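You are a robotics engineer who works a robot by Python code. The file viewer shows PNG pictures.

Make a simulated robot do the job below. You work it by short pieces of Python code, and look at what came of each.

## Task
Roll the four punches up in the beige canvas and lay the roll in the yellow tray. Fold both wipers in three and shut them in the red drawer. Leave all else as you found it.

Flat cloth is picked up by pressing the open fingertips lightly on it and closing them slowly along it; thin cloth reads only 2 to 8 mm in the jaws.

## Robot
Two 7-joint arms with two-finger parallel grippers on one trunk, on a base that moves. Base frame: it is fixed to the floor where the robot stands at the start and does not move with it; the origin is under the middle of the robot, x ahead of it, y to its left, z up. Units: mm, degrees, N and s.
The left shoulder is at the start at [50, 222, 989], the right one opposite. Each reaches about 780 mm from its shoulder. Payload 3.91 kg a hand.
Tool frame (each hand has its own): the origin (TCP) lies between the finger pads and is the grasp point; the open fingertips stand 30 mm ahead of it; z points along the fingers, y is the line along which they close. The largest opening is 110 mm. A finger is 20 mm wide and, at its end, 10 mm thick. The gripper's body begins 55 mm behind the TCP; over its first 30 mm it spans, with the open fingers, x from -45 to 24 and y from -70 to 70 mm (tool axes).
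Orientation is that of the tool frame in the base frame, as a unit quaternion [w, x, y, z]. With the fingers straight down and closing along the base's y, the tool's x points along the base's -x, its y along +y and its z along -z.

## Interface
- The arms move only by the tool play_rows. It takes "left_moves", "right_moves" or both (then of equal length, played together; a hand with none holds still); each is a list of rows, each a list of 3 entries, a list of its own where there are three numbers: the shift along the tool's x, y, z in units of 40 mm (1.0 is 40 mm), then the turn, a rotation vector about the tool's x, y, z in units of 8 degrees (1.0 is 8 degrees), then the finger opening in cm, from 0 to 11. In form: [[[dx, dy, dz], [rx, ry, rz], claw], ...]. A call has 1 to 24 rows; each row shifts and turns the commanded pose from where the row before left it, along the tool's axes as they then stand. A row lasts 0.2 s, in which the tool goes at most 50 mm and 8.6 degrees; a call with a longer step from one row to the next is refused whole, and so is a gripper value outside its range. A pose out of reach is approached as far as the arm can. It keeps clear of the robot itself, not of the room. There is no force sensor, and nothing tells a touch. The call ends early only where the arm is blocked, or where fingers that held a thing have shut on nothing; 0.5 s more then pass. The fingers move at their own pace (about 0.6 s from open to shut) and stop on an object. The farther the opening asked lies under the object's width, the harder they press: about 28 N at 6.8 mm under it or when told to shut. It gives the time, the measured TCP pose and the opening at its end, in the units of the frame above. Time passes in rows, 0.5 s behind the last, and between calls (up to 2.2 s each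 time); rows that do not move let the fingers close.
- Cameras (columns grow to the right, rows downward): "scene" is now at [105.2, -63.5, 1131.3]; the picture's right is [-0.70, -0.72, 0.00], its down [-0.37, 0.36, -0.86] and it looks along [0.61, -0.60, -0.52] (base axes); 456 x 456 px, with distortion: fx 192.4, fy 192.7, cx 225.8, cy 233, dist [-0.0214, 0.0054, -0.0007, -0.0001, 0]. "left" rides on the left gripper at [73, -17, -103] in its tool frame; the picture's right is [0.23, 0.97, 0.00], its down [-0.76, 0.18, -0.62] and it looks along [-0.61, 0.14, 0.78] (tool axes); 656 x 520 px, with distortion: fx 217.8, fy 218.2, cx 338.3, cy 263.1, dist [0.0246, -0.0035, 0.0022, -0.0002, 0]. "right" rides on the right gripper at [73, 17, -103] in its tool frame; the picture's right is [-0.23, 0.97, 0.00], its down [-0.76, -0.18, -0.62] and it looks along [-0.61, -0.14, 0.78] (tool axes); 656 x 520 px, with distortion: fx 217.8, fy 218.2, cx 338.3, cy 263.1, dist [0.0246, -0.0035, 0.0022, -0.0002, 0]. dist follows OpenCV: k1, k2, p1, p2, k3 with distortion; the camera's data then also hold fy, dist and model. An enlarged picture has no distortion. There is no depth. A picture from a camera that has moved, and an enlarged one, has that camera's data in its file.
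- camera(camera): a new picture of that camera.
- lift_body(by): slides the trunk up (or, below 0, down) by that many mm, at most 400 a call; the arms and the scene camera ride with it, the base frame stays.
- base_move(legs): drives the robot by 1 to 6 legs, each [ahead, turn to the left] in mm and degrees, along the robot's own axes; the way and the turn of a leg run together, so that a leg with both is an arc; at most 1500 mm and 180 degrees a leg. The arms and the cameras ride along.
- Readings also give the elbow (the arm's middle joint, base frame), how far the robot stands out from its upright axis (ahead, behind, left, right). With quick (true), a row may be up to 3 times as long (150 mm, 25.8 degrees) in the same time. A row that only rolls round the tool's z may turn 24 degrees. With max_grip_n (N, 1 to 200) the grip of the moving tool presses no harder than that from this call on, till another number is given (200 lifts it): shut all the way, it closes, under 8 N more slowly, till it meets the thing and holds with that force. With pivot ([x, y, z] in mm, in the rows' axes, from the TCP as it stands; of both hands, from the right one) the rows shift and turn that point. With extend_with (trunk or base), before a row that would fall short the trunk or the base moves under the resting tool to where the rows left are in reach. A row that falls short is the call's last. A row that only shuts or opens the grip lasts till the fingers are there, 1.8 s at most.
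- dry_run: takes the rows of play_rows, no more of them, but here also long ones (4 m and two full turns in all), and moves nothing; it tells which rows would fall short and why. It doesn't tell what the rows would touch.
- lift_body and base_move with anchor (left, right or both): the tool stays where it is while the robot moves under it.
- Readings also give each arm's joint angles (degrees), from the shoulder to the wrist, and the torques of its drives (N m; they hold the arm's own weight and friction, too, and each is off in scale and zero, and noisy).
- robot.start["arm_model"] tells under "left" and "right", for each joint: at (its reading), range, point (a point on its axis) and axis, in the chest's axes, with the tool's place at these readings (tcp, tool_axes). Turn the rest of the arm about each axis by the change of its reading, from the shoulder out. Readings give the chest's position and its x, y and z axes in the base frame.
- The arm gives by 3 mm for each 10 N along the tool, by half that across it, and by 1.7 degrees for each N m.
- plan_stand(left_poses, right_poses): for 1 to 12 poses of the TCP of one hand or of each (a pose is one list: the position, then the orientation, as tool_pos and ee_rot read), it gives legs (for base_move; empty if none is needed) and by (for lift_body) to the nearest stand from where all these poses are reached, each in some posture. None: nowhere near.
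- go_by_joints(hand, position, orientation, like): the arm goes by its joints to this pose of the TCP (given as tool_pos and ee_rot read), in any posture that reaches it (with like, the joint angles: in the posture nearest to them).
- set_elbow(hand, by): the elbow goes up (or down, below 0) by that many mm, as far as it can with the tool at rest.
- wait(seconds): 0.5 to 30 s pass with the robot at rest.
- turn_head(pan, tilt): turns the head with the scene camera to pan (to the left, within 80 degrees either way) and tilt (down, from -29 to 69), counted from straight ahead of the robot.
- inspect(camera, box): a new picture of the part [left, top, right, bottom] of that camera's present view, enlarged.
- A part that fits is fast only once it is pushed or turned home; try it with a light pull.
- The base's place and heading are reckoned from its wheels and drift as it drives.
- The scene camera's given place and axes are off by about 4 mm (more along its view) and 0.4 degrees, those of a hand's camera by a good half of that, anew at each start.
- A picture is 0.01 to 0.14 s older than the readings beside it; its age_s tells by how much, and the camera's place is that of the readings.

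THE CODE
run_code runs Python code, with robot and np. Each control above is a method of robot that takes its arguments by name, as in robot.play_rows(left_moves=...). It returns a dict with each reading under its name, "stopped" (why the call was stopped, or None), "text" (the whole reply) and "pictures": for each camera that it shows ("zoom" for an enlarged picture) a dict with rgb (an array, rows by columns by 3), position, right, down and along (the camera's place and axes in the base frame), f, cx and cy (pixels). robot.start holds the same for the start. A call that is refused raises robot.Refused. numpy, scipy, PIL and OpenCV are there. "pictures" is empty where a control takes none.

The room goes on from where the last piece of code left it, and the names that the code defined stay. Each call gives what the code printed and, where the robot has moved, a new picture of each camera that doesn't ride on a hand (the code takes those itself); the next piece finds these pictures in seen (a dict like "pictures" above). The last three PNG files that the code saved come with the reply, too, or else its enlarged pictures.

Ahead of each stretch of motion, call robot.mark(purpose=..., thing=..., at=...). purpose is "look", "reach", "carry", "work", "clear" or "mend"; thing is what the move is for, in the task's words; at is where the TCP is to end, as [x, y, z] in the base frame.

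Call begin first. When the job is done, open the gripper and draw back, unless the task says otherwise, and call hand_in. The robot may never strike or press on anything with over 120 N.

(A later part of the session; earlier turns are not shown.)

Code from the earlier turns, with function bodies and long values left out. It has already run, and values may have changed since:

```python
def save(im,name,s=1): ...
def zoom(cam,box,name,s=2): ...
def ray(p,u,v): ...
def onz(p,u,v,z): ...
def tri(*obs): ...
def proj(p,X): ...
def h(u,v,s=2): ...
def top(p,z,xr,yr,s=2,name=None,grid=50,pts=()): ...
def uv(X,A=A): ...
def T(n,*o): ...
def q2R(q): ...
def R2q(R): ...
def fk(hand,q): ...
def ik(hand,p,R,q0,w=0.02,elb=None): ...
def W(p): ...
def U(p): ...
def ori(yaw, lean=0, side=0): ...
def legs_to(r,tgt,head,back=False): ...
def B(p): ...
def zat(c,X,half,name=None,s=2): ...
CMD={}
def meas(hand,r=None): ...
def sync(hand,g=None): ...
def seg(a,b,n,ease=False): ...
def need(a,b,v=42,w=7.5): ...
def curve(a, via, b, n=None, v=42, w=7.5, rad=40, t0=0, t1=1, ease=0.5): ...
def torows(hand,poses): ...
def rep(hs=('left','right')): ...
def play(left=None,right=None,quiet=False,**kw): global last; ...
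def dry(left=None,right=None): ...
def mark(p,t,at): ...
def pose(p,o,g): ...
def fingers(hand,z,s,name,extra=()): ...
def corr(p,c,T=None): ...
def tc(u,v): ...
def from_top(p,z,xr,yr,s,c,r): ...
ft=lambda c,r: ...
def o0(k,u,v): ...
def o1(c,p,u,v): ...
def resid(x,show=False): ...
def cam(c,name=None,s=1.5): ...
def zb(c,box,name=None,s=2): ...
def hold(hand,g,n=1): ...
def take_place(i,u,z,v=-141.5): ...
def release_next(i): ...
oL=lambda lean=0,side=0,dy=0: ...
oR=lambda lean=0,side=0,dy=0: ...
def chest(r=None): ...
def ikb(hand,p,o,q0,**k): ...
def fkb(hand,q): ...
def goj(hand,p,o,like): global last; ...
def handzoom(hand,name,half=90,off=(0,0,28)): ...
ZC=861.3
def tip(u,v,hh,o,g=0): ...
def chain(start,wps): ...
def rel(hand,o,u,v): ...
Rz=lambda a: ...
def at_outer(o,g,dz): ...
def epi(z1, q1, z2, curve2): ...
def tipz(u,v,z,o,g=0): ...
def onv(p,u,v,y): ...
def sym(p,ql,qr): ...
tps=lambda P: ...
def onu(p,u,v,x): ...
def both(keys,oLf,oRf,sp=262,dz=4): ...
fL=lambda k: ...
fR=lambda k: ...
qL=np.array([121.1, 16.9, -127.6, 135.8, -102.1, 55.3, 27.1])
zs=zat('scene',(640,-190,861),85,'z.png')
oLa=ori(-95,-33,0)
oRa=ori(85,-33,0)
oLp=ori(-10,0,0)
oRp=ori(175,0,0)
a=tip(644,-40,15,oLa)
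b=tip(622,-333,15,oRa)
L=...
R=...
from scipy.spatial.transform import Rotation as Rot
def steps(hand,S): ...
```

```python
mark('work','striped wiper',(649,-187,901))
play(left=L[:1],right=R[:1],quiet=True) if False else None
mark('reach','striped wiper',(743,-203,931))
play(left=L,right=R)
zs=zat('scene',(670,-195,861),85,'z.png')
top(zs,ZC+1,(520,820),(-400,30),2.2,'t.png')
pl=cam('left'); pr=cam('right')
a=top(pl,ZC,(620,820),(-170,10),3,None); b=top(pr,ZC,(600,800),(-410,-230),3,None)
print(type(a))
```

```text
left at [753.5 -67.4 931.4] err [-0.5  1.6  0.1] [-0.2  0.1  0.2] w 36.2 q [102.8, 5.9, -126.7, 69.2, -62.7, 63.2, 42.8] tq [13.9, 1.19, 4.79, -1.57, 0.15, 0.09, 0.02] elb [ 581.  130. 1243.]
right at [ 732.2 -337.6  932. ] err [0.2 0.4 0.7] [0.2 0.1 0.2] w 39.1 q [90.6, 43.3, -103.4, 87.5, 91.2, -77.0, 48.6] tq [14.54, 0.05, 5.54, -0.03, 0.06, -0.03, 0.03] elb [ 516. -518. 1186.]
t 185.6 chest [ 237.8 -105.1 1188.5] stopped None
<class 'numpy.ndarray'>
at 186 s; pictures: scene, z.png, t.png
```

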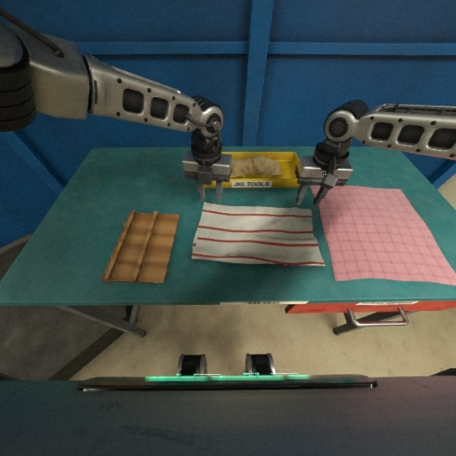

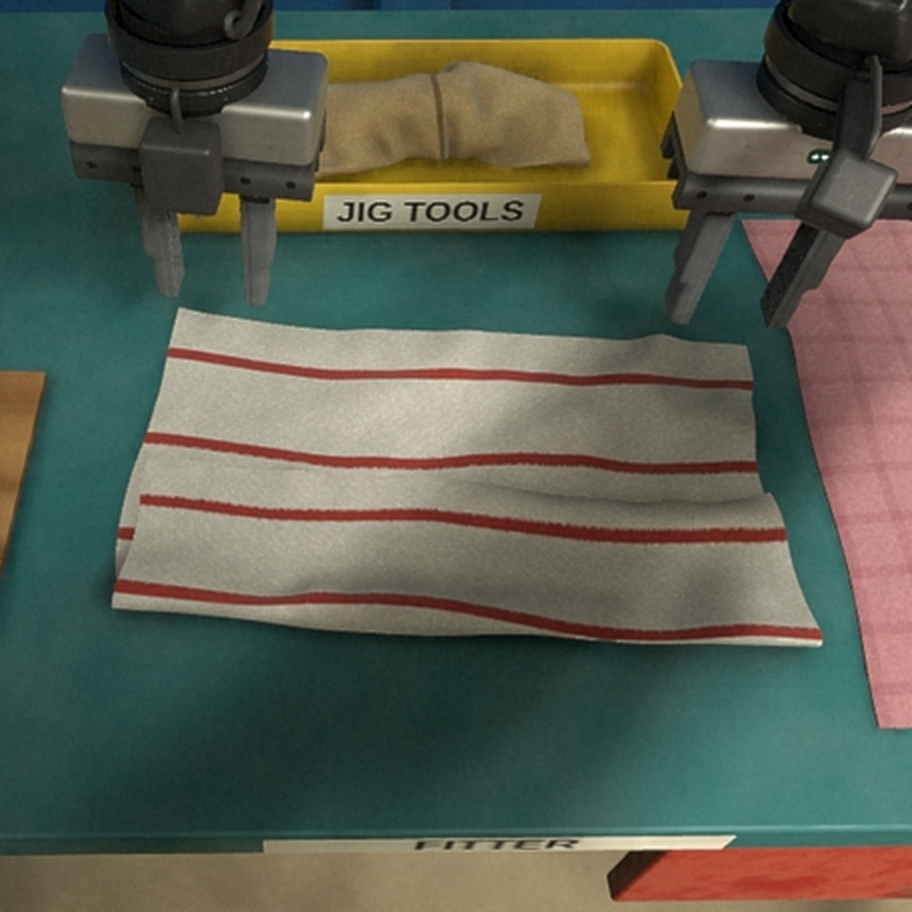

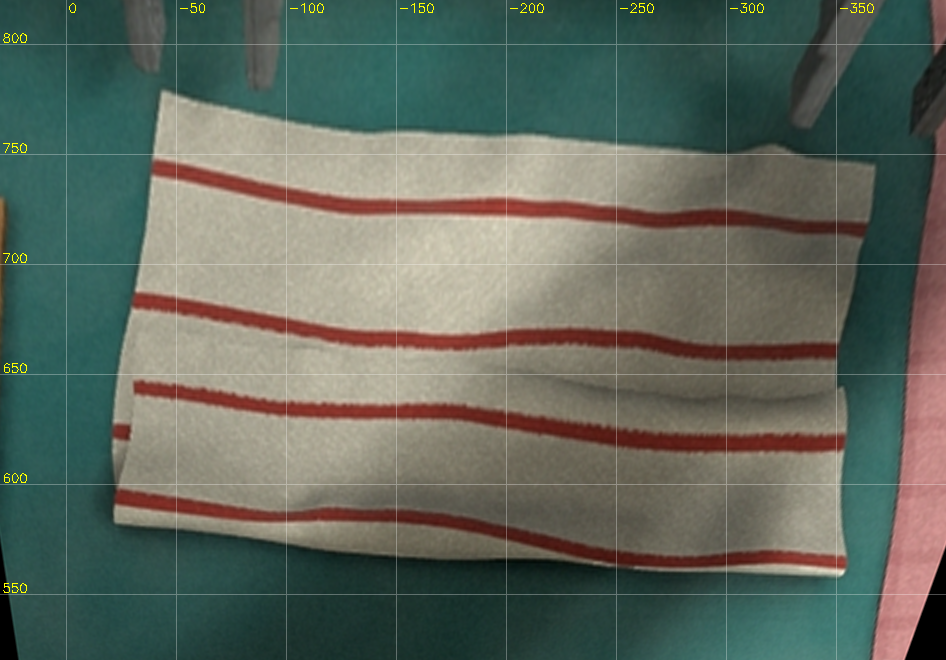

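```python
zl=zat('left',(750,-75,ZC),90); zr=zat('right',(725,-335,ZC),90)
def fp(u,v,yaw,g):
    c,s=np.cos(np.radians(yaw)),np.sin(np.radians(yaw)); P=[]
    for sy in(1,-1):
        for dx in(-10,10):
            for dy in(g/2,g/2+10):
                P.append((u+c*dx-s*sy*dy, v+s*dx+c*sy*dy))
    return P
try:
    top(zl,ZC,(690,800),(-140,-10),6,'t1.png',grid=20,pts=fp(756,-71,-10,38))
    top(zr,ZC,(660,770),(-400,-270),6,'t2.png',grid=20,pts=fp(734,-338,175,38))
except Exception as e: print(e)
cam('right','r.png');
```

```text
at 186 s; pictures: t1.png, t2.png, r.png
```

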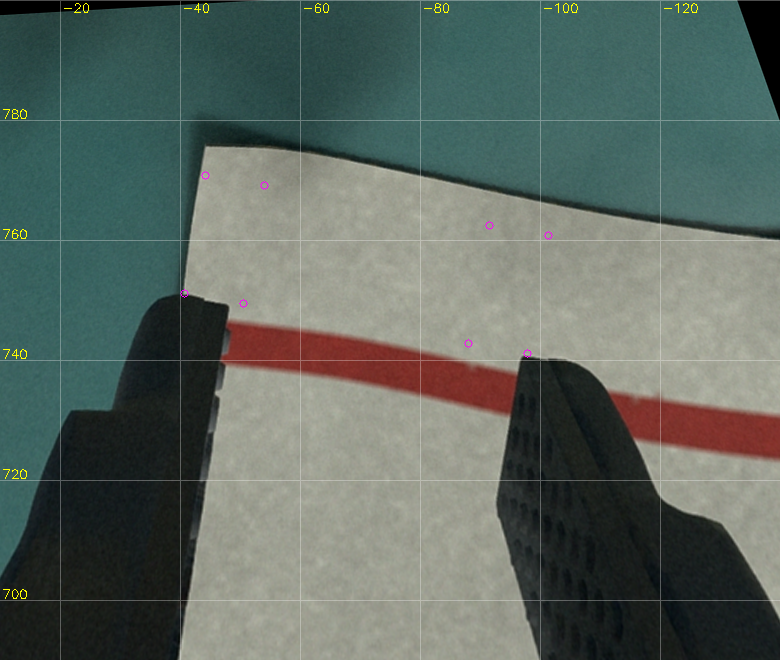

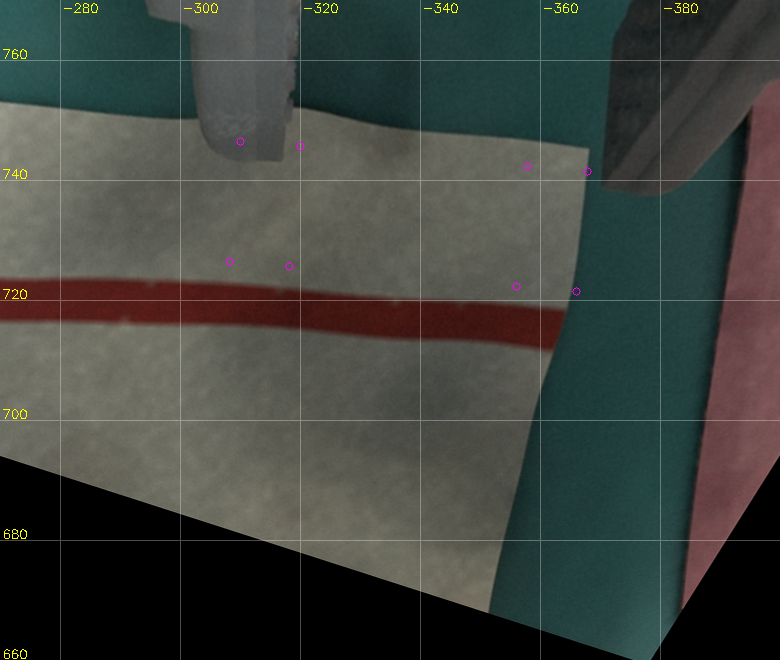

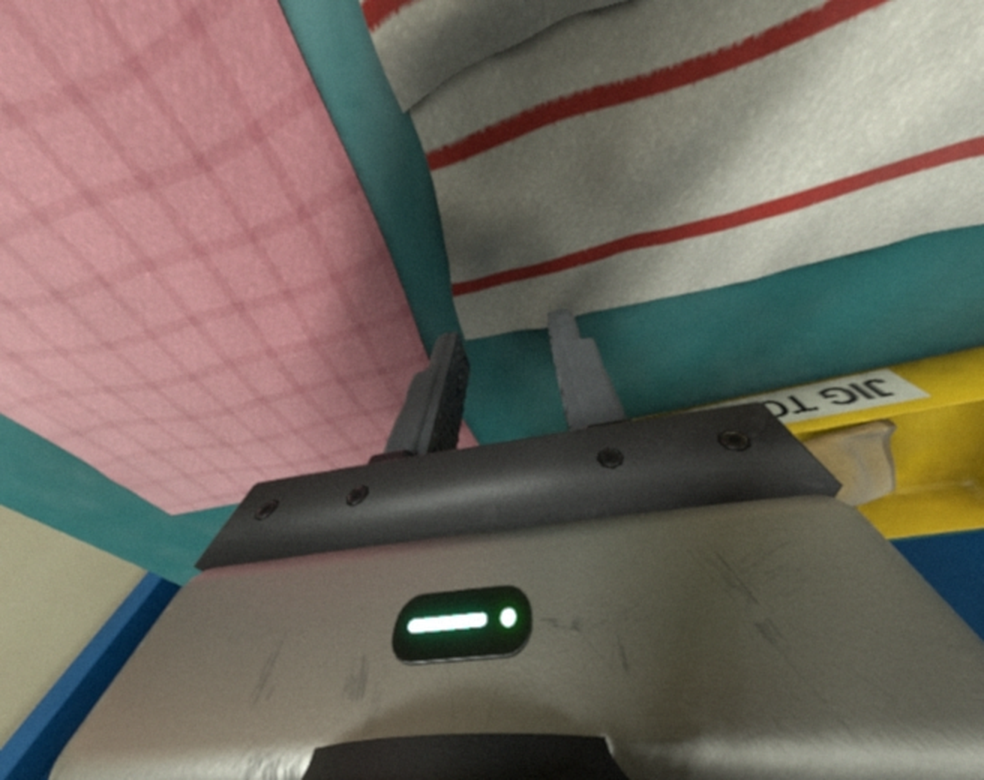

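```python
def pinch(hand,u,v,o,inw,g=38,hh=-2.2,d=13,n=7,nd=3):
    inw=np.array(inw,float); inw/=np.linalg.norm(inw)
    S=chain(CMD[hand],[(tip(u,v,hh+12,o,g),max(nd-1,1)),(tip(u,v,hh,o,g),1),(tip(u,v,hh,o,g),1)])
    for i in range(1,n+1):
        f=i/n; gg=g*(1-f) if g*(1-f)>=12 or i==n else g*(1-f)
        S.append(tip(u+inw[0]*d*f,v+inw[1]*d*f,hh,o,gg))
    S.append(S[-1])
    return S
L=pinch('left',757.5,-72.5,oLp,(-0.174,-0.985))
R=pinch('right',734,-337,oRp,(0.087,0.996))
print([round(p[2],1) for p in L])
mark('reach','striped wiper',(745,-205,889))
play(left=L,right=R)
handzoom('left','z1.png',70); handzoom('right','z2.png',70)
zs=zat('scene',(690,-195,861),75,'z.png')
```

```text
[38.0, 38.0, 38.0, 38.0, 32.6, 27.1, 21.7, 16.3, 10.9, 5.4, 0.0, 0.0]
left at [755.2 -83.3 891.7] err [-0.1  2.   2.6] [-0.1 -0.1  0.1] w 3.1 q [97.0, 1.9, -127.5, 63.5, -64.4, 61.0, 42.8] tq [10.47, -0.21, 3.44, -0.88, 0.24, -0.21, 0.02] elb [ 586.  110. 1213.]
right at [ 734.9 -324.1  891.4] err [-0.2 -0.   2.3] [ 0.  -0.3  0.1] w 2.4 q [85.6, 40.0, -103.8, 84.5, 87.9, -72.9, 50.1] tq [11.68, -1.11, 4.58, 0.21, 0.15, 0.2, -0.01] elb [ 526. -505. 1165.]
t 188.2 chest [ 236.9 -104.9 1188.6] stopped None
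at 188 s; pictures: scene, z1.png, z2.png, z.png
```

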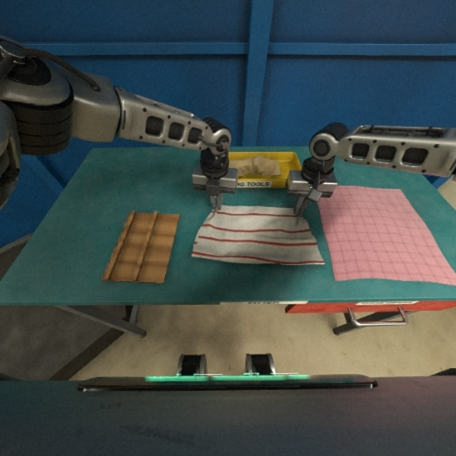

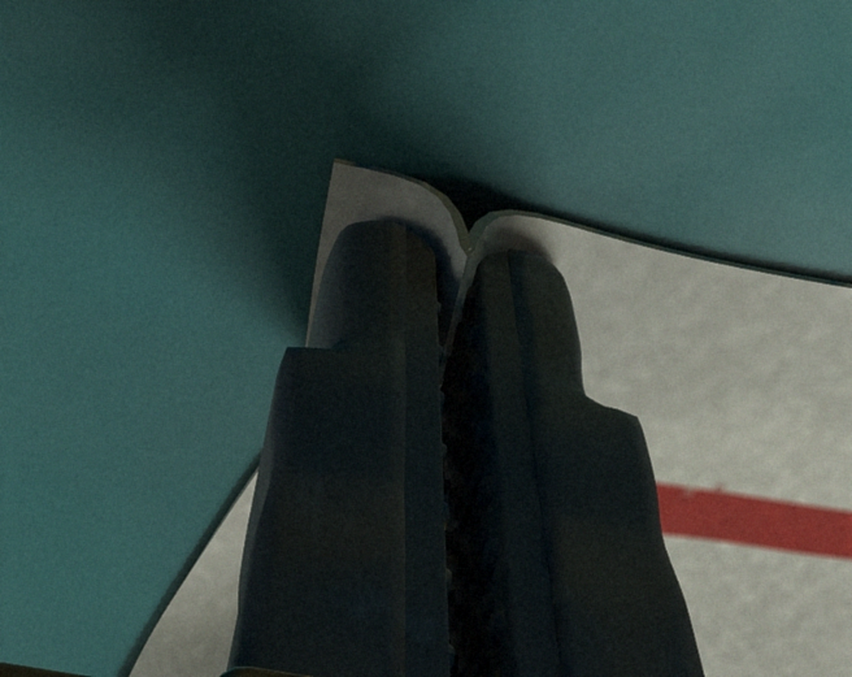

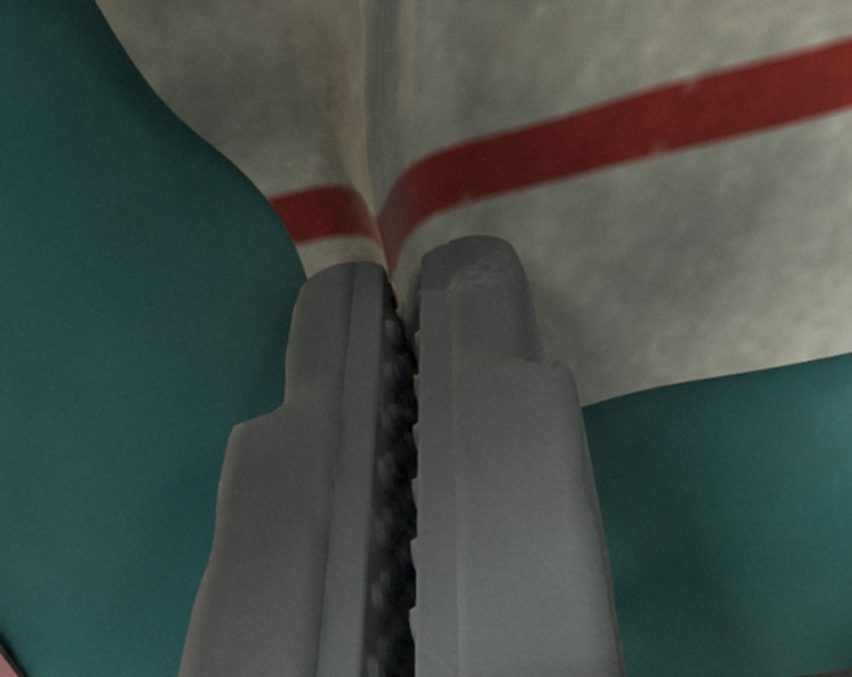

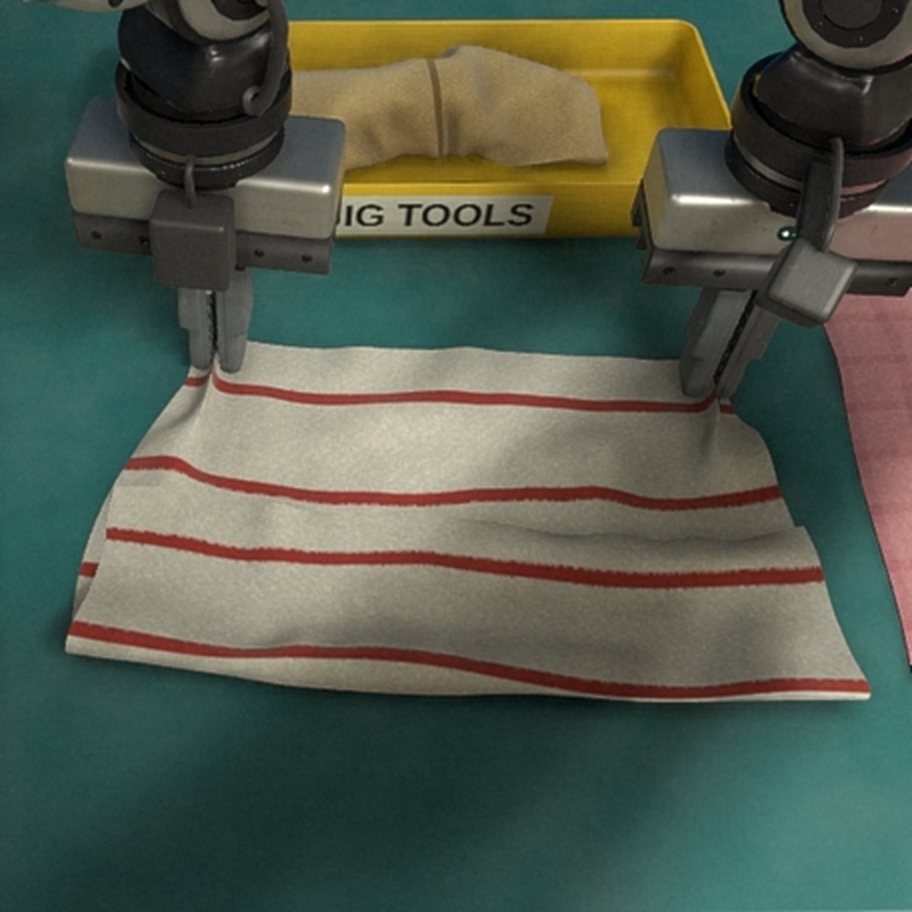

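```python
def arc(keys,du,v0,v1,yaw0,yaw1,lmax):
    out=[]
    for (u,hh,f,n) in keys:
        out.append((tip(u+du[0]+(du[1]-du[0])*f,v0+(v1-v0)*f,hh,ori(yaw0+(yaw1-yaw0)*f,lmax*f,0)),n))
    return out
K=[(750,20,0.06,1),(736,42,0.18,1),(705,62,0.42,2),(672,67,0.64,2),(641,54,0.85,2),(619,33,1,2)]
L=chain(CMD['left'],arc(K,(0,0),-85,-67,-10,-5,44))
R=chain(CMD['right'],arc(K,(-20,-23),-324,-307,175,175,37))
print(steps('left',L),steps('right',R))
dry(left=L,right=R)
print(ikb('right',R[-1][0],R[-1][1],np.array([85.6, 40.0, -103.8, 84.5, 87.9, -72.9, 50.1])))
print(ikb('left',L[-1][0],L[-1][1],np.array([97.0, 1.9, -127.5, 63.5, -64.4, 61.0, 42.8])))
```

```text
[(23.2, 2.7), (27.5, 5.3), (20.6, 5.3), (20.6, 5.3), (19.0, 4.9), (19.0, 4.9), (19.3, 4.6), (19.3, 4.6), (17.0, 3.3), (17.0, 3.3)] [(23.1, 2.2), (27.5, 4.4), (20.6, 4.4), (20.6, 4.4), (19.0, 4.1), (19.0, 4.1), (19.2, 3.9), (19.2, 3.9), (16.9, 2.8), (16.9, 2.8)]
10 rows: right hand would fall short: row 10 (row 10: joint 4 at its end (1 is at the shoulder); short by 9.0 mm and 1.0 degrees; the last pose is in reach with the trunk moved by 50.0 mm; with extend_with the robot looks for a place from which the rows are in reach)
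(array([  67.8,   63.4, -101.9,  144. ,   21.1,  -78.9,   96.3]), 4.5, array([ 188., -480.,  -61.]))
(array([  90.7,   12.4, -122.5,  128.6, -147.6,   91. ,  124. ]), 0.0, array([344., 270.,  -7.]))
at 188 s; pictures: scene
```

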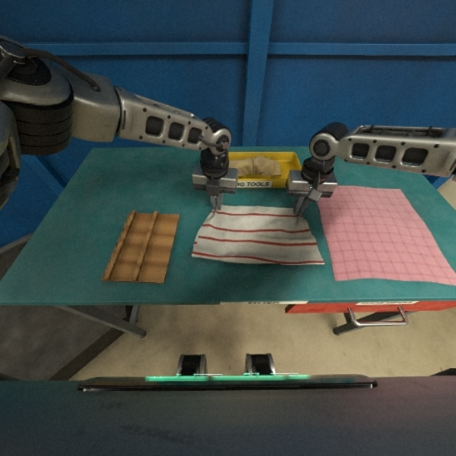

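```python
R=chain(CMD['right'],arc(K,(-20,-22),-324,-307,175,175,30))
d=dry(left=L,right=R)
print(ikb('right',R[-1][0],R[-1][1],np.array([85.6, 40.0, -103.8, 84.5, 87.9, -72.9, 50.1])))
print(type(d))
```

```text
10 rows: every row is in reach
(array([  75. ,   62.9, -103.2,  142.4,   34. ,  -77.3,   93.6]), 0.0, array([ 196., -478.,  -44.]))
<class 'NoneType'>
at 188 s; pictures: scene
```

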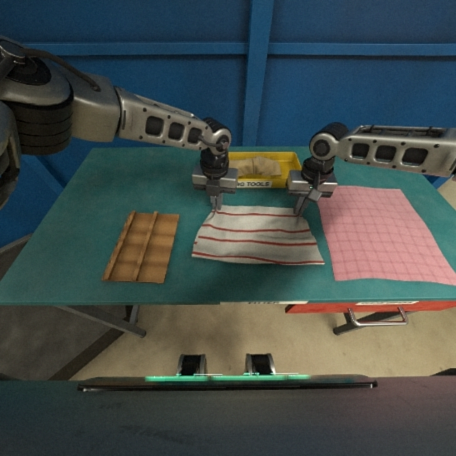

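```python
mark('work','striped wiper',(590,-187,918))
play(left=L,right=R)
zs=zat('scene',(625,-190,875),80,'z.png')
cam('left','l.png'); cam('right','r.png');
```

```text
left at [597.  -66.4 916.1] err [-1.1  0.6  0.2] [-0.  -0.1  0.2] w 2.9 q [106.2, 0.0, -134.5, 128.9, -139.8, 79.3, 140.9] tq [9.21, 0.73, 3.74, 0.5, -0.23, 0.56, -0.05] elb [ 578.  102. 1258.]
right at [ 581.9 -306.6  920.7] err [-0.1  0.4  0.4] [-0.1  0.2 -0.1] w 2.4 q [84.1, 61.4, -112.8, 142.5, 34.7, -75.1, 97.6] tq [8.49, -0.4, 3.91, 1.96, -0.38, 0.11, -0.07] elb [ 444. -580. 1165.]
t 190.7 chest [ 237.7 -105.1 1188.5] stopped None
at 191 s; pictures: scene, z.png, l.png, r.png
```

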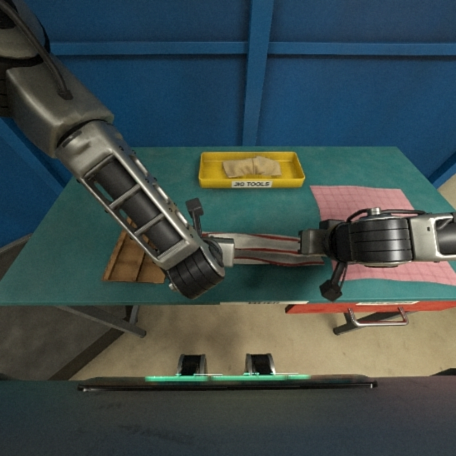

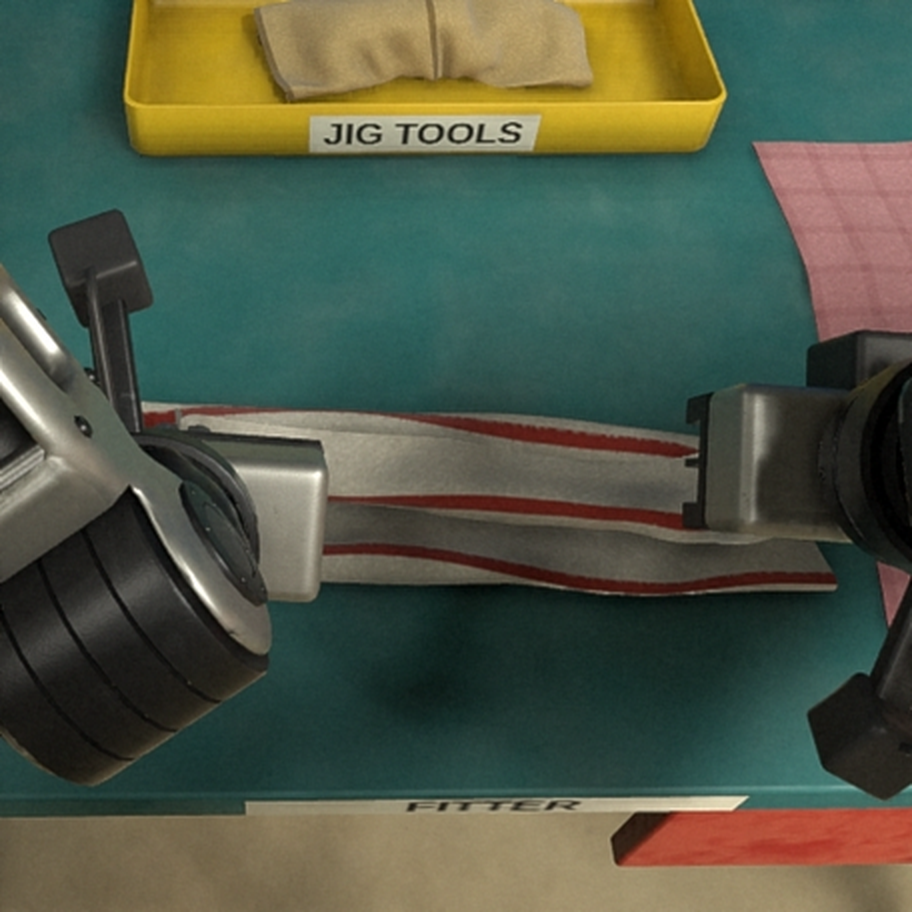

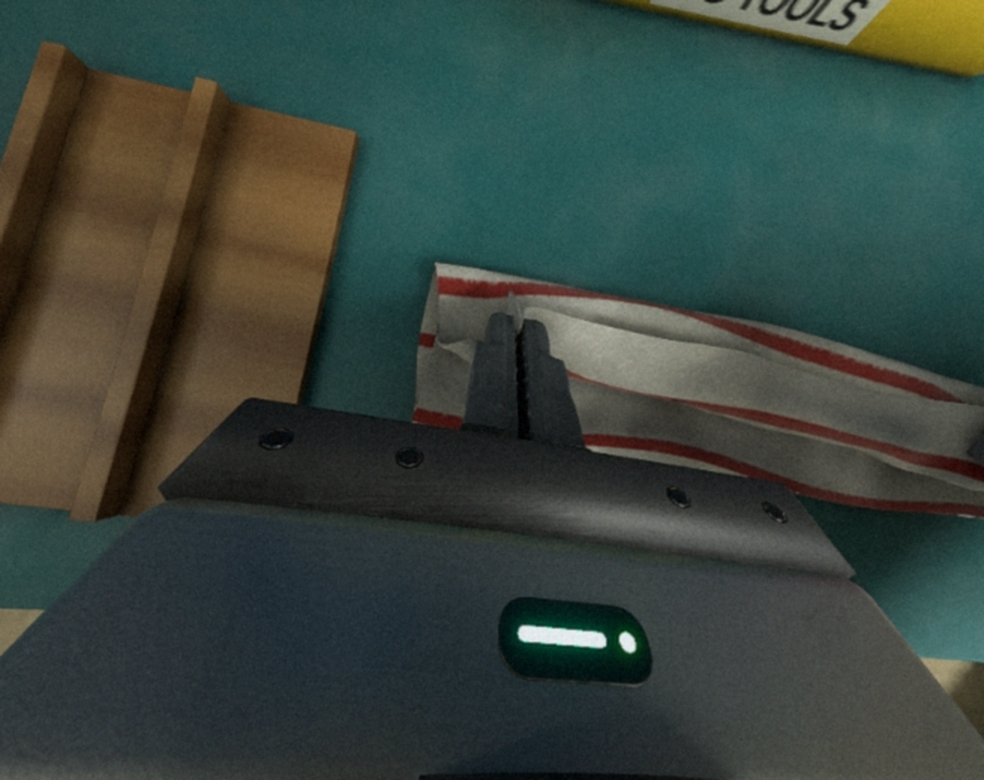

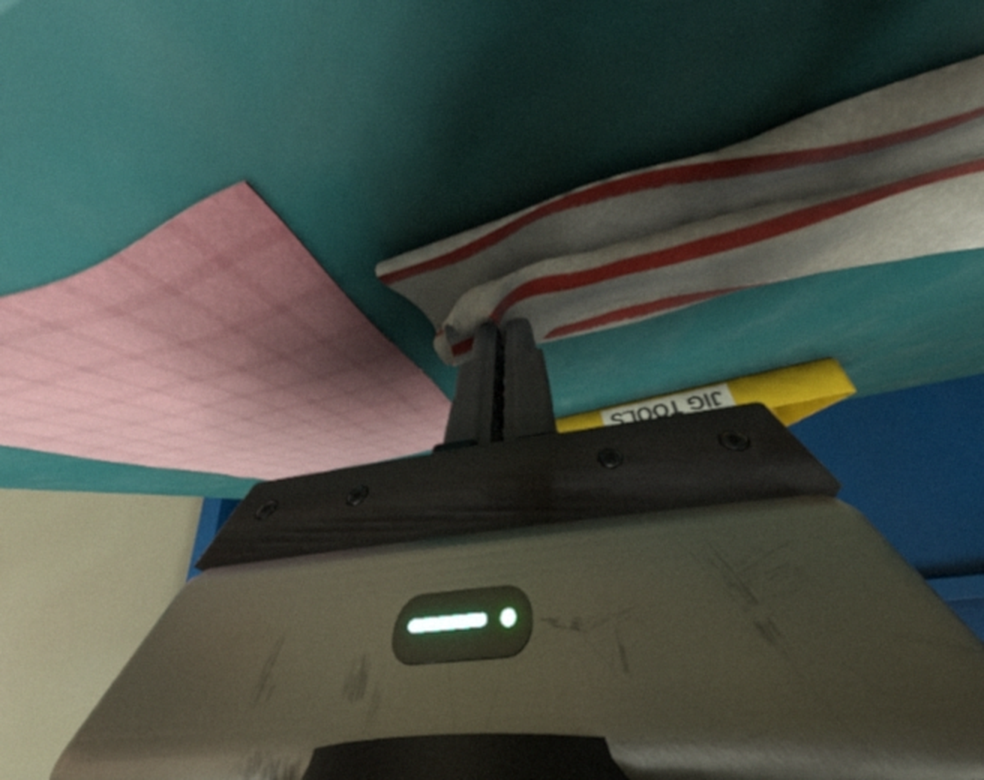

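```python
def rollpath(f0,f1,n):
    L=[];R=[]
    for i in range(1,n+1):
        f=f0+(f1-f0)*i/n; a=160*f
        inw=11*np.sin(np.radians(a))+2*f
        hh=33+8*np.sin(np.pi*f)-5*f
        L.append(tip(619-13*f,-67-inw,hh,ori(-5-a,44-38*f,0)))
        R.append(tip(597-13*f,-307+inw,hh,ori(175+a,30-24*f,0)))
    return L,R
L,R=rollpath(0,1,20)
print(steps('left',L)[:3],steps('right',R)[:3])
dry(left=L,right=R)
q=np.array([106.2, 0.0, -134.5, 128.9, -139.8, 79.3, 140.9]); q2=np.array([84.1, 61.4, -112.8, 142.5, 34.7, -75.1, 97.6])
for i in range(3,20,4):
    q=ikb('left',L[i][0],L[i][1],q)[0]; q2=ikb('right',R[i][0],R[i][1],q2)[0]; print(q,q2)
pl=cam('left'); top(pl,ZC+5,(540,720),(-330,20),2.6,'t.png');
```

```text
[(2.3, 8.2), (2.3, 8.2), (2.2, 8.2)] [(2.1, 8.1), (2.0, 8.1), (2.0, 8.1)]
20 rows: every row is in reach
[ 115.9   -3.4 -136.1  127.2 -129.4   63.4  107.9] [  91.9   58.4 -116.9  140.9   44.1  -73.    65.6]
[ 124.    -6.9 -138.9  124.4 -118.6   47.6   71.5] [  98.5   55.4 -120.8  138.6   53.3  -70.1   32.6]
[ 128.3   -8.6 -141.6  120.9 -105.    35.4   28.2] [ 103.6   52.9 -124.4  135.9   61.7  -66.8   -1.9]
[ 124.9   -3.1 -140.   116.9  -90.5   35.7  -22.7] [ 106.9   51.  -127.5  132.7   69.3  -63.7  -37.9]
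[ 118.4    4.3 -135.9  112.3  -80.8   42.3  -70.3] [ 108.5   49.8 -129.8  129.3   76.4  -61.7  -75. ]
at 191 s; pictures: scene, t.png
```

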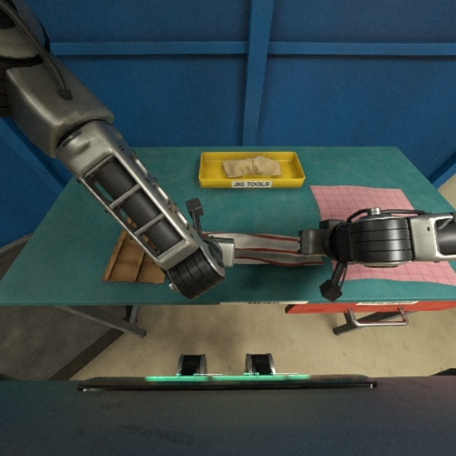

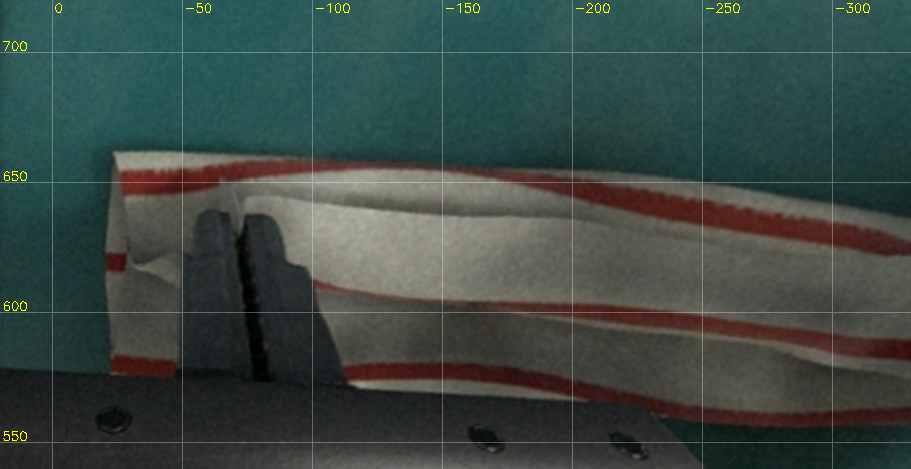

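```python
def rollpath(f0,f1,n):
    L=[];R=[]
    for i in range(1,n+1):
        f=f0+(f1-f0)*i/n; a=160*f
        inw=11*np.sin(np.radians(a))+2*f
        s=np.sin(np.pi*f)
        hh=33+20*s+5*f; du=13*s-4*f
        L.append(tip(619+du,-67-inw,hh,ori(-5-a,44-38*f,0)))
        R.append(tip(597+du,-307+inw,hh,ori(175+a,30-24*f,0)))
    return L,R
L,R=rollpath(0,1,20)
mark('work','striped wiper',(601,-187,929))
play(left=L[:13],right=R[:13])
zs=zat('scene',(625,-190,885),80,'z.png')
cam('left','l.png'); cam('right','r.png');
```

```text
left at [617.8 -78.6 943.7] err [-0.3  0.4  0. ] [-0.3  0.2 -0.1] w 2.9 q [119.0, 5.9, -131.5, 117.8, -101.1, 49.5, 3.4] tq [9.33, 2.49, 2.86, -1.02, -0.01, 0.58, -0.02] elb [ 555.  132. 1323.]
right at [ 598.8 -294.   944.9] err [0.3 1.1 0.5] [0.3 0.2 0.3] w 2.4 q [107.3, 51.9, -123.7, 132.2, 69.3, -65.6, -15.2] tq [9.34, -1.4, 3.93, -0.33, -0.12, -0.5, -0.14] elb [ 477. -552. 1238.]
t 194.0 chest [ 237.8 -105.  1189.8] stopped None
at 194 s; pictures: scene, z.png, l.png, r.png
```

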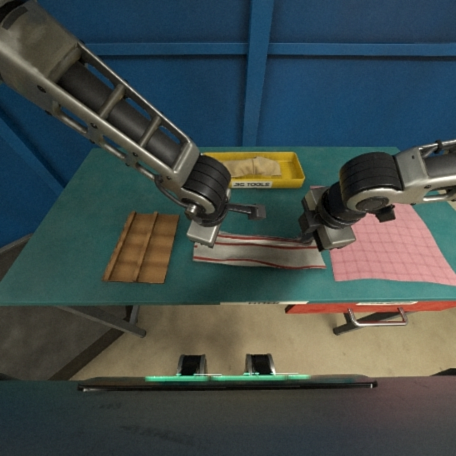

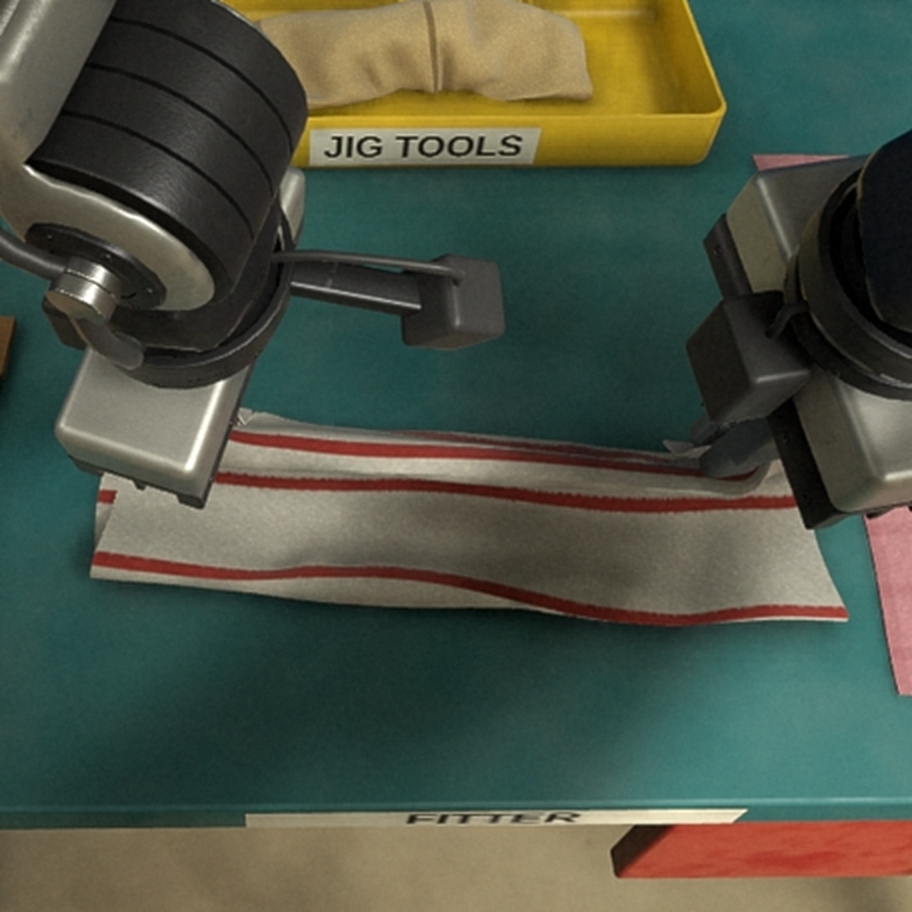

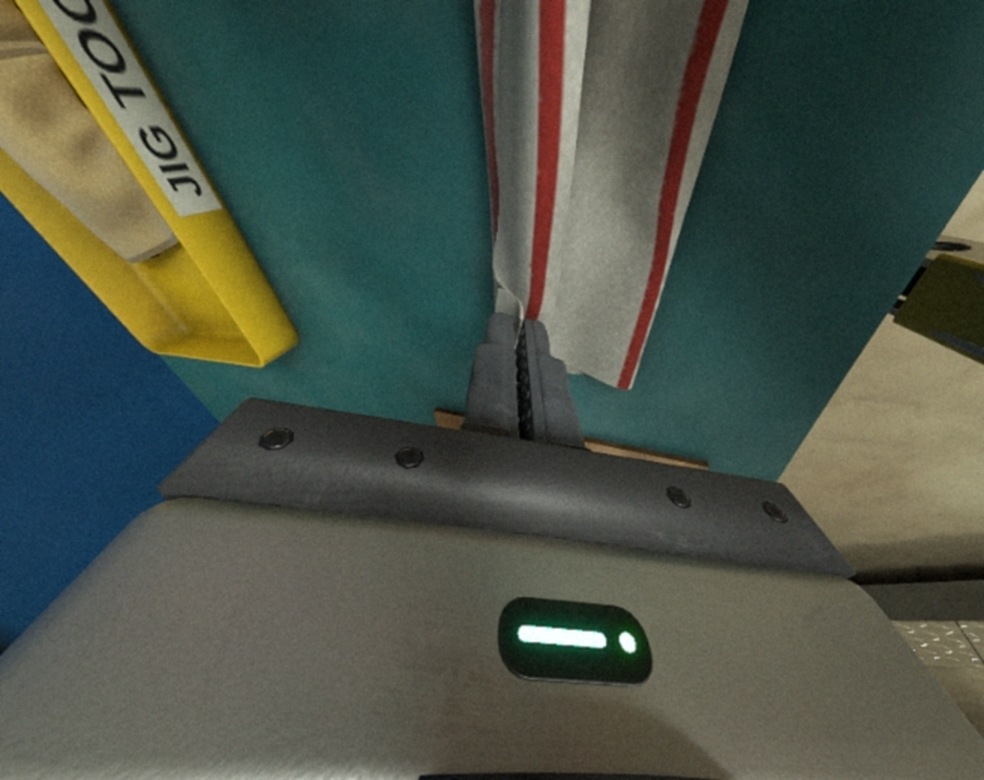

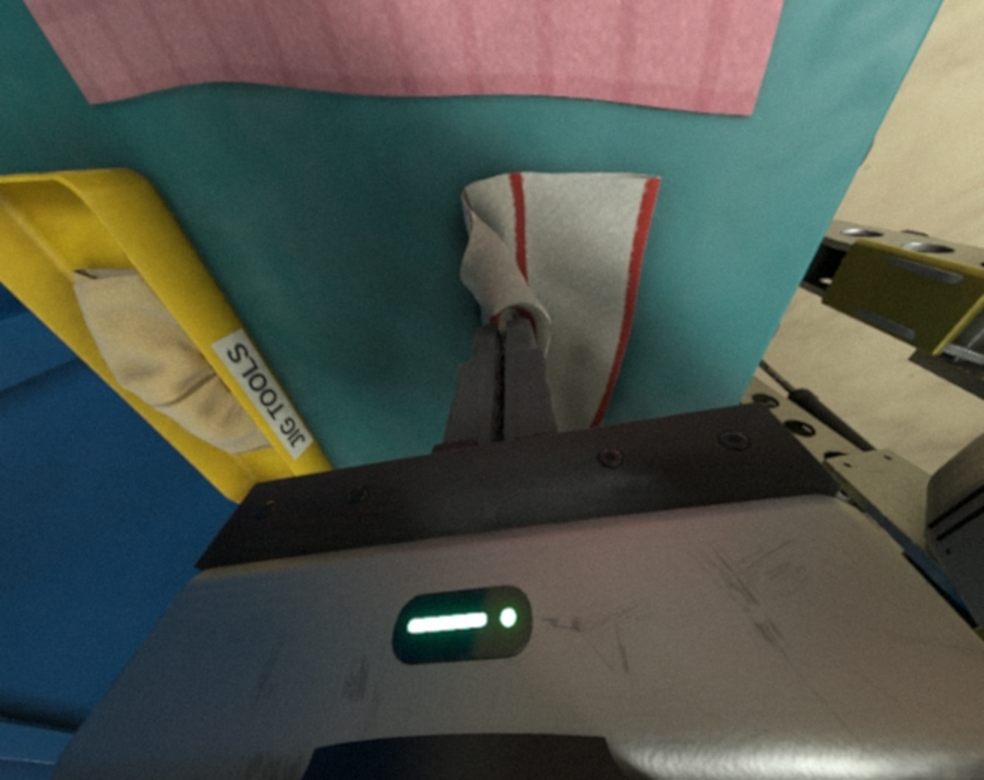

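```python
handzoom('left','z1.png',80); handzoom('right','z2.png',80)
z1=zat('scene',(612,-285,905),32,'z3.png')
```

```text
at 194 s; pictures: z1.png, z2.png, z3.png
```

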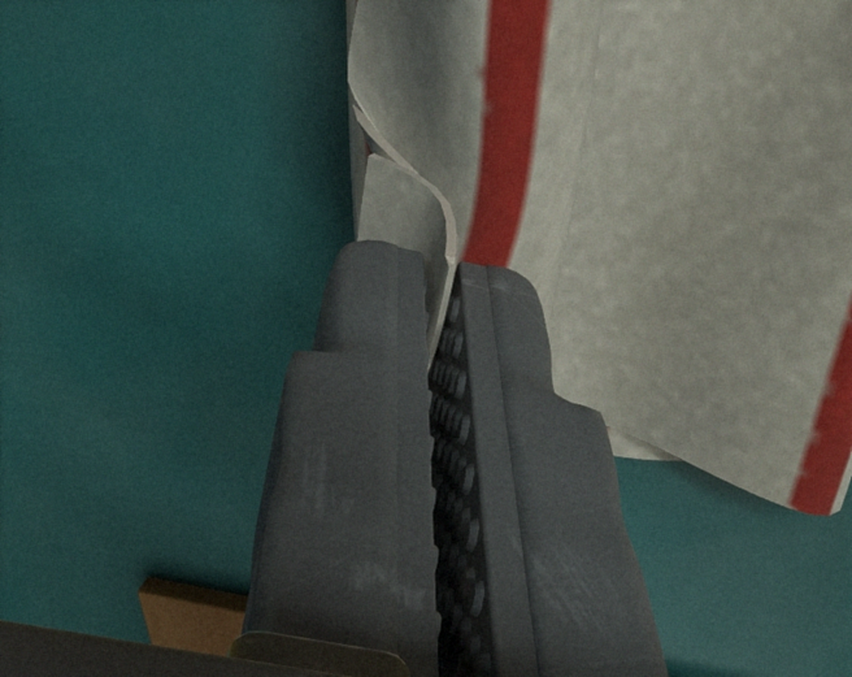

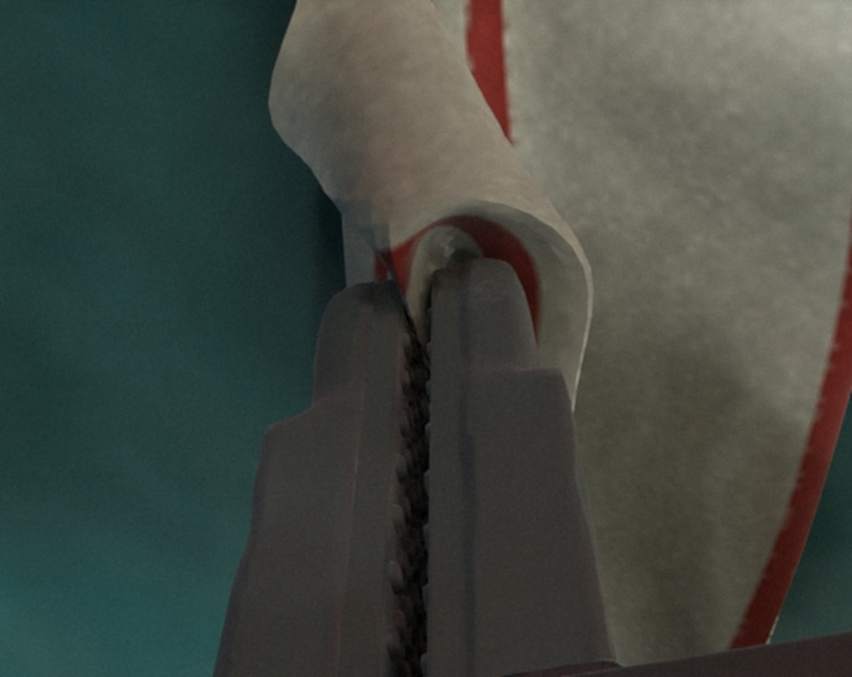

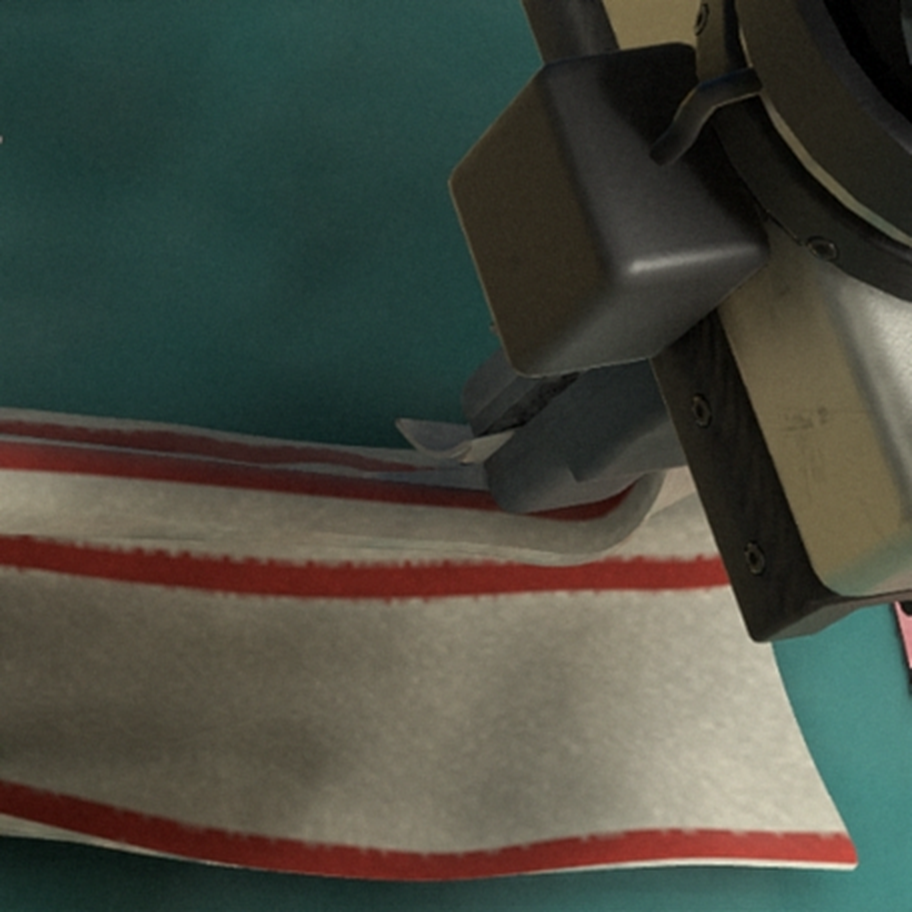

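```python
def fin(sL=40,sR=45,lL=12,lR=8):
    L=chain(CMD['left'],[(tip(628,-76,52,ori(-117,16,sL*0.8)),4),(tip(625,-73,50,ori(-145,14,sL)),4),(tip(617,-66,42,ori(-184,lL,sL)),5)])
    R=chain(CMD['right'],[(tip(606,-298,52,ori(287,12,-sR*0.7)),4),(tip(603,-301,50,ori(315,10,-sR)),4),(tip(595,-307,42,ori(354,lR,-sR)),5)])
    return L,R
L,R=fin()
print(steps('left',L),steps('right',R))
dry(left=L,right=R)
q=np.array([119.0, 5.9, -131.5, 117.8, -101.1, 49.5, 3.4]); q2=np.array([107.3, 51.9, -123.7, 132.2, 69.3, -65.6, -15.2])
for i in range(0,13,2):
    a=ikb('left',L[i][0],L[i][1],q); b=ikb('right',R[i][0],R[i][1],q2); q=a[0];q2=b[0]; print(q,a[2],q2,b[2])
```

```text
[(4.8, 7.7), (4.8, 7.7), (4.8, 7.7), (4.8, 7.7), (2.0, 6.8), (2.0, 6.8), (2.0, 6.8), (2.0, 6.8), (2.5, 7.8), (2.5, 7.8), (2.5, 7.8), (2.5, 7.8), (2.5, 7.8)] [(4.8, 7.7), (4.8, 7.7), (4.8, 7.7), (4.8, 7.7), (2.7, 7.2), (2.7, 7.2), (2.7, 7.2), (2.7, 7.2), (2.4, 7.8), (2.4, 7.8), (2.4, 7.8), (2.4, 7.8), (2.4, 7.8)]
13 rows: every row is in reach
[ 117.7   12.1 -132.4  121.  -109.1   44.2    5.3] [317. 270. 125.] [ 106.8   59.1 -124.2  132.4   69.9  -58.4  -22.6] [ 213. -469.   37.]
[ 112.3   26.9 -133.   124.8 -124.1   33.2    4.3] [307. 344.  90.] [ 104.2   71.  -124.4  129.3   81.2  -44.1  -44.6] [ 162. -498.   17.]
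[ 109.2   34.4 -134.7  125.1 -133.1   23.3   -2.2] [294. 379.  70.] [  99.6   76.9 -122.9  125.1   97.9  -36.3  -73.3] [ 134. -508.    3.]
[ 109.7   35.7 -137.8  124.6 -140.3   17.   -10.3] [290. 385.  70.] [  94.4   79.1 -120.   121.7  112.5  -34.1 -103.2] [ 124. -511.   -4.]
[ 110.8   35.4 -140.9  124.  -147.4   12.4  -18. ] [289. 385.  74.] [  90.5   79.7 -117.4  119.1  121.4  -35.  -127.3] [ 121. -512.   -9.]
[ 112.2   34.2 -143.5  123.9 -154.9   10.3  -25.6] [290. 380.  80.] [  88.8   80.  -116.1  118.6  122.1  -36.  -144.3] [ 119. -512.  -10.]
[ 113.2   33.1 -145.7  123.9 -162.5    8.9  -33.1] [291. 375.  86.] [  87.3   80.2 -114.9  118.2  122.4  -37.  -160.7] [ 118. -512.  -12.]
at 194 s; pictures: scene
```

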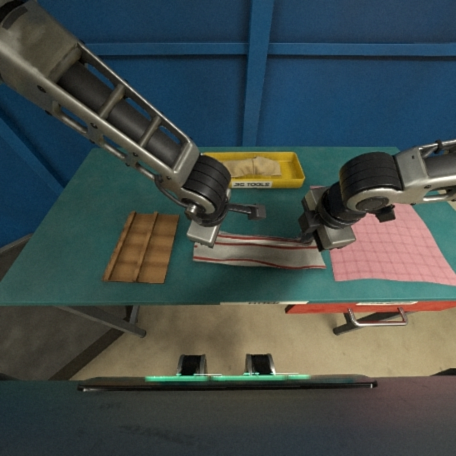

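```python
def fin(sL=40,sR=42):
    L=chain(CMD['left'],[(tip(628,-76,52,ori(-116,11,31)),4),(tip(625,-73,50,ori(-145,3,sL)),4),(tip(617,-66,42,ori(-182,-3,sL)),5)])
    R=chain(CMD['right'],[(tip(606,-298,52,ori(287,12,-31)),4),(tip(603,-301,50,ori(315,10,-sR)),4),(tip(595,-307,42,ori(348,8,-sR)),5)])
    return L,R
L,R=fin()
print(max(s[1] for s in steps('left',L)),max(s[1] for s in steps('right',R)))
q=np.array([119.0, 5.9, -131.5, 117.8, -101.1, 49.5, 3.4])
for i in range(0,13,3):
    a=ikb('left',L[i][0],L[i][1],q); q=a[0]; print(q,a[2])
mark('work','striped wiper',(612,-187,934))
play(left=L[:8],right=R[:8])
zs=zat('scene',(625,-190,885),80,'z.png')
handzoom('left','z1.png',110); handzoom('right','z2.png',110)
```

```text
7.8 7.6
[ 117.9   12.2 -132.4  120.1 -106.3   43.4    2.5] [316. 271. 126.]
[ 114.    29.4 -137.8  121.4 -110.8   19.   -11.1] [299. 357.  95.]
[ 102.7   40.3 -127.2  117.4  -84.9   21.9  -68.5] [284. 403.  40.]
[  93.6   44.7 -117.5  113.9  -73.4   29.5 -106.7] [274. 419.   5.]
[  89.1   45.6 -112.4  111.6  -69.9   35.6 -134.2] [271. 422. -11.]
left at [622.6 -53.2 933.9] err [-0.9  0.6 -0.3] [-0.3  0.   0.2] w 2.9 q [95.8, 44.3, -119.6, 115.8, -78.9, 26.7, -85.3] tq [9.57, 0.33, 5.6, 1.15, 0.12, -0.44, 0.03] elb [ 514.  312. 1202.]
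right at [ 597.9 -320.3  933.6] err [0.2 0.5 0.3] [ 0.1 -0.2 -0.1] w 2.4 q [93.2, 79.1, -118.4, 121.0, 114.2, -35.3, -111.6] tq [6.85, -0.56, 5.28, 0.95, 0.39, 0.42, -0.09] elb [ 360. -616. 1183.]
t 196.2 chest [ 237.7 -105.2 1188.8] stopped None
at 196 s; pictures: scene, z.png, z1.png, z2.png
```

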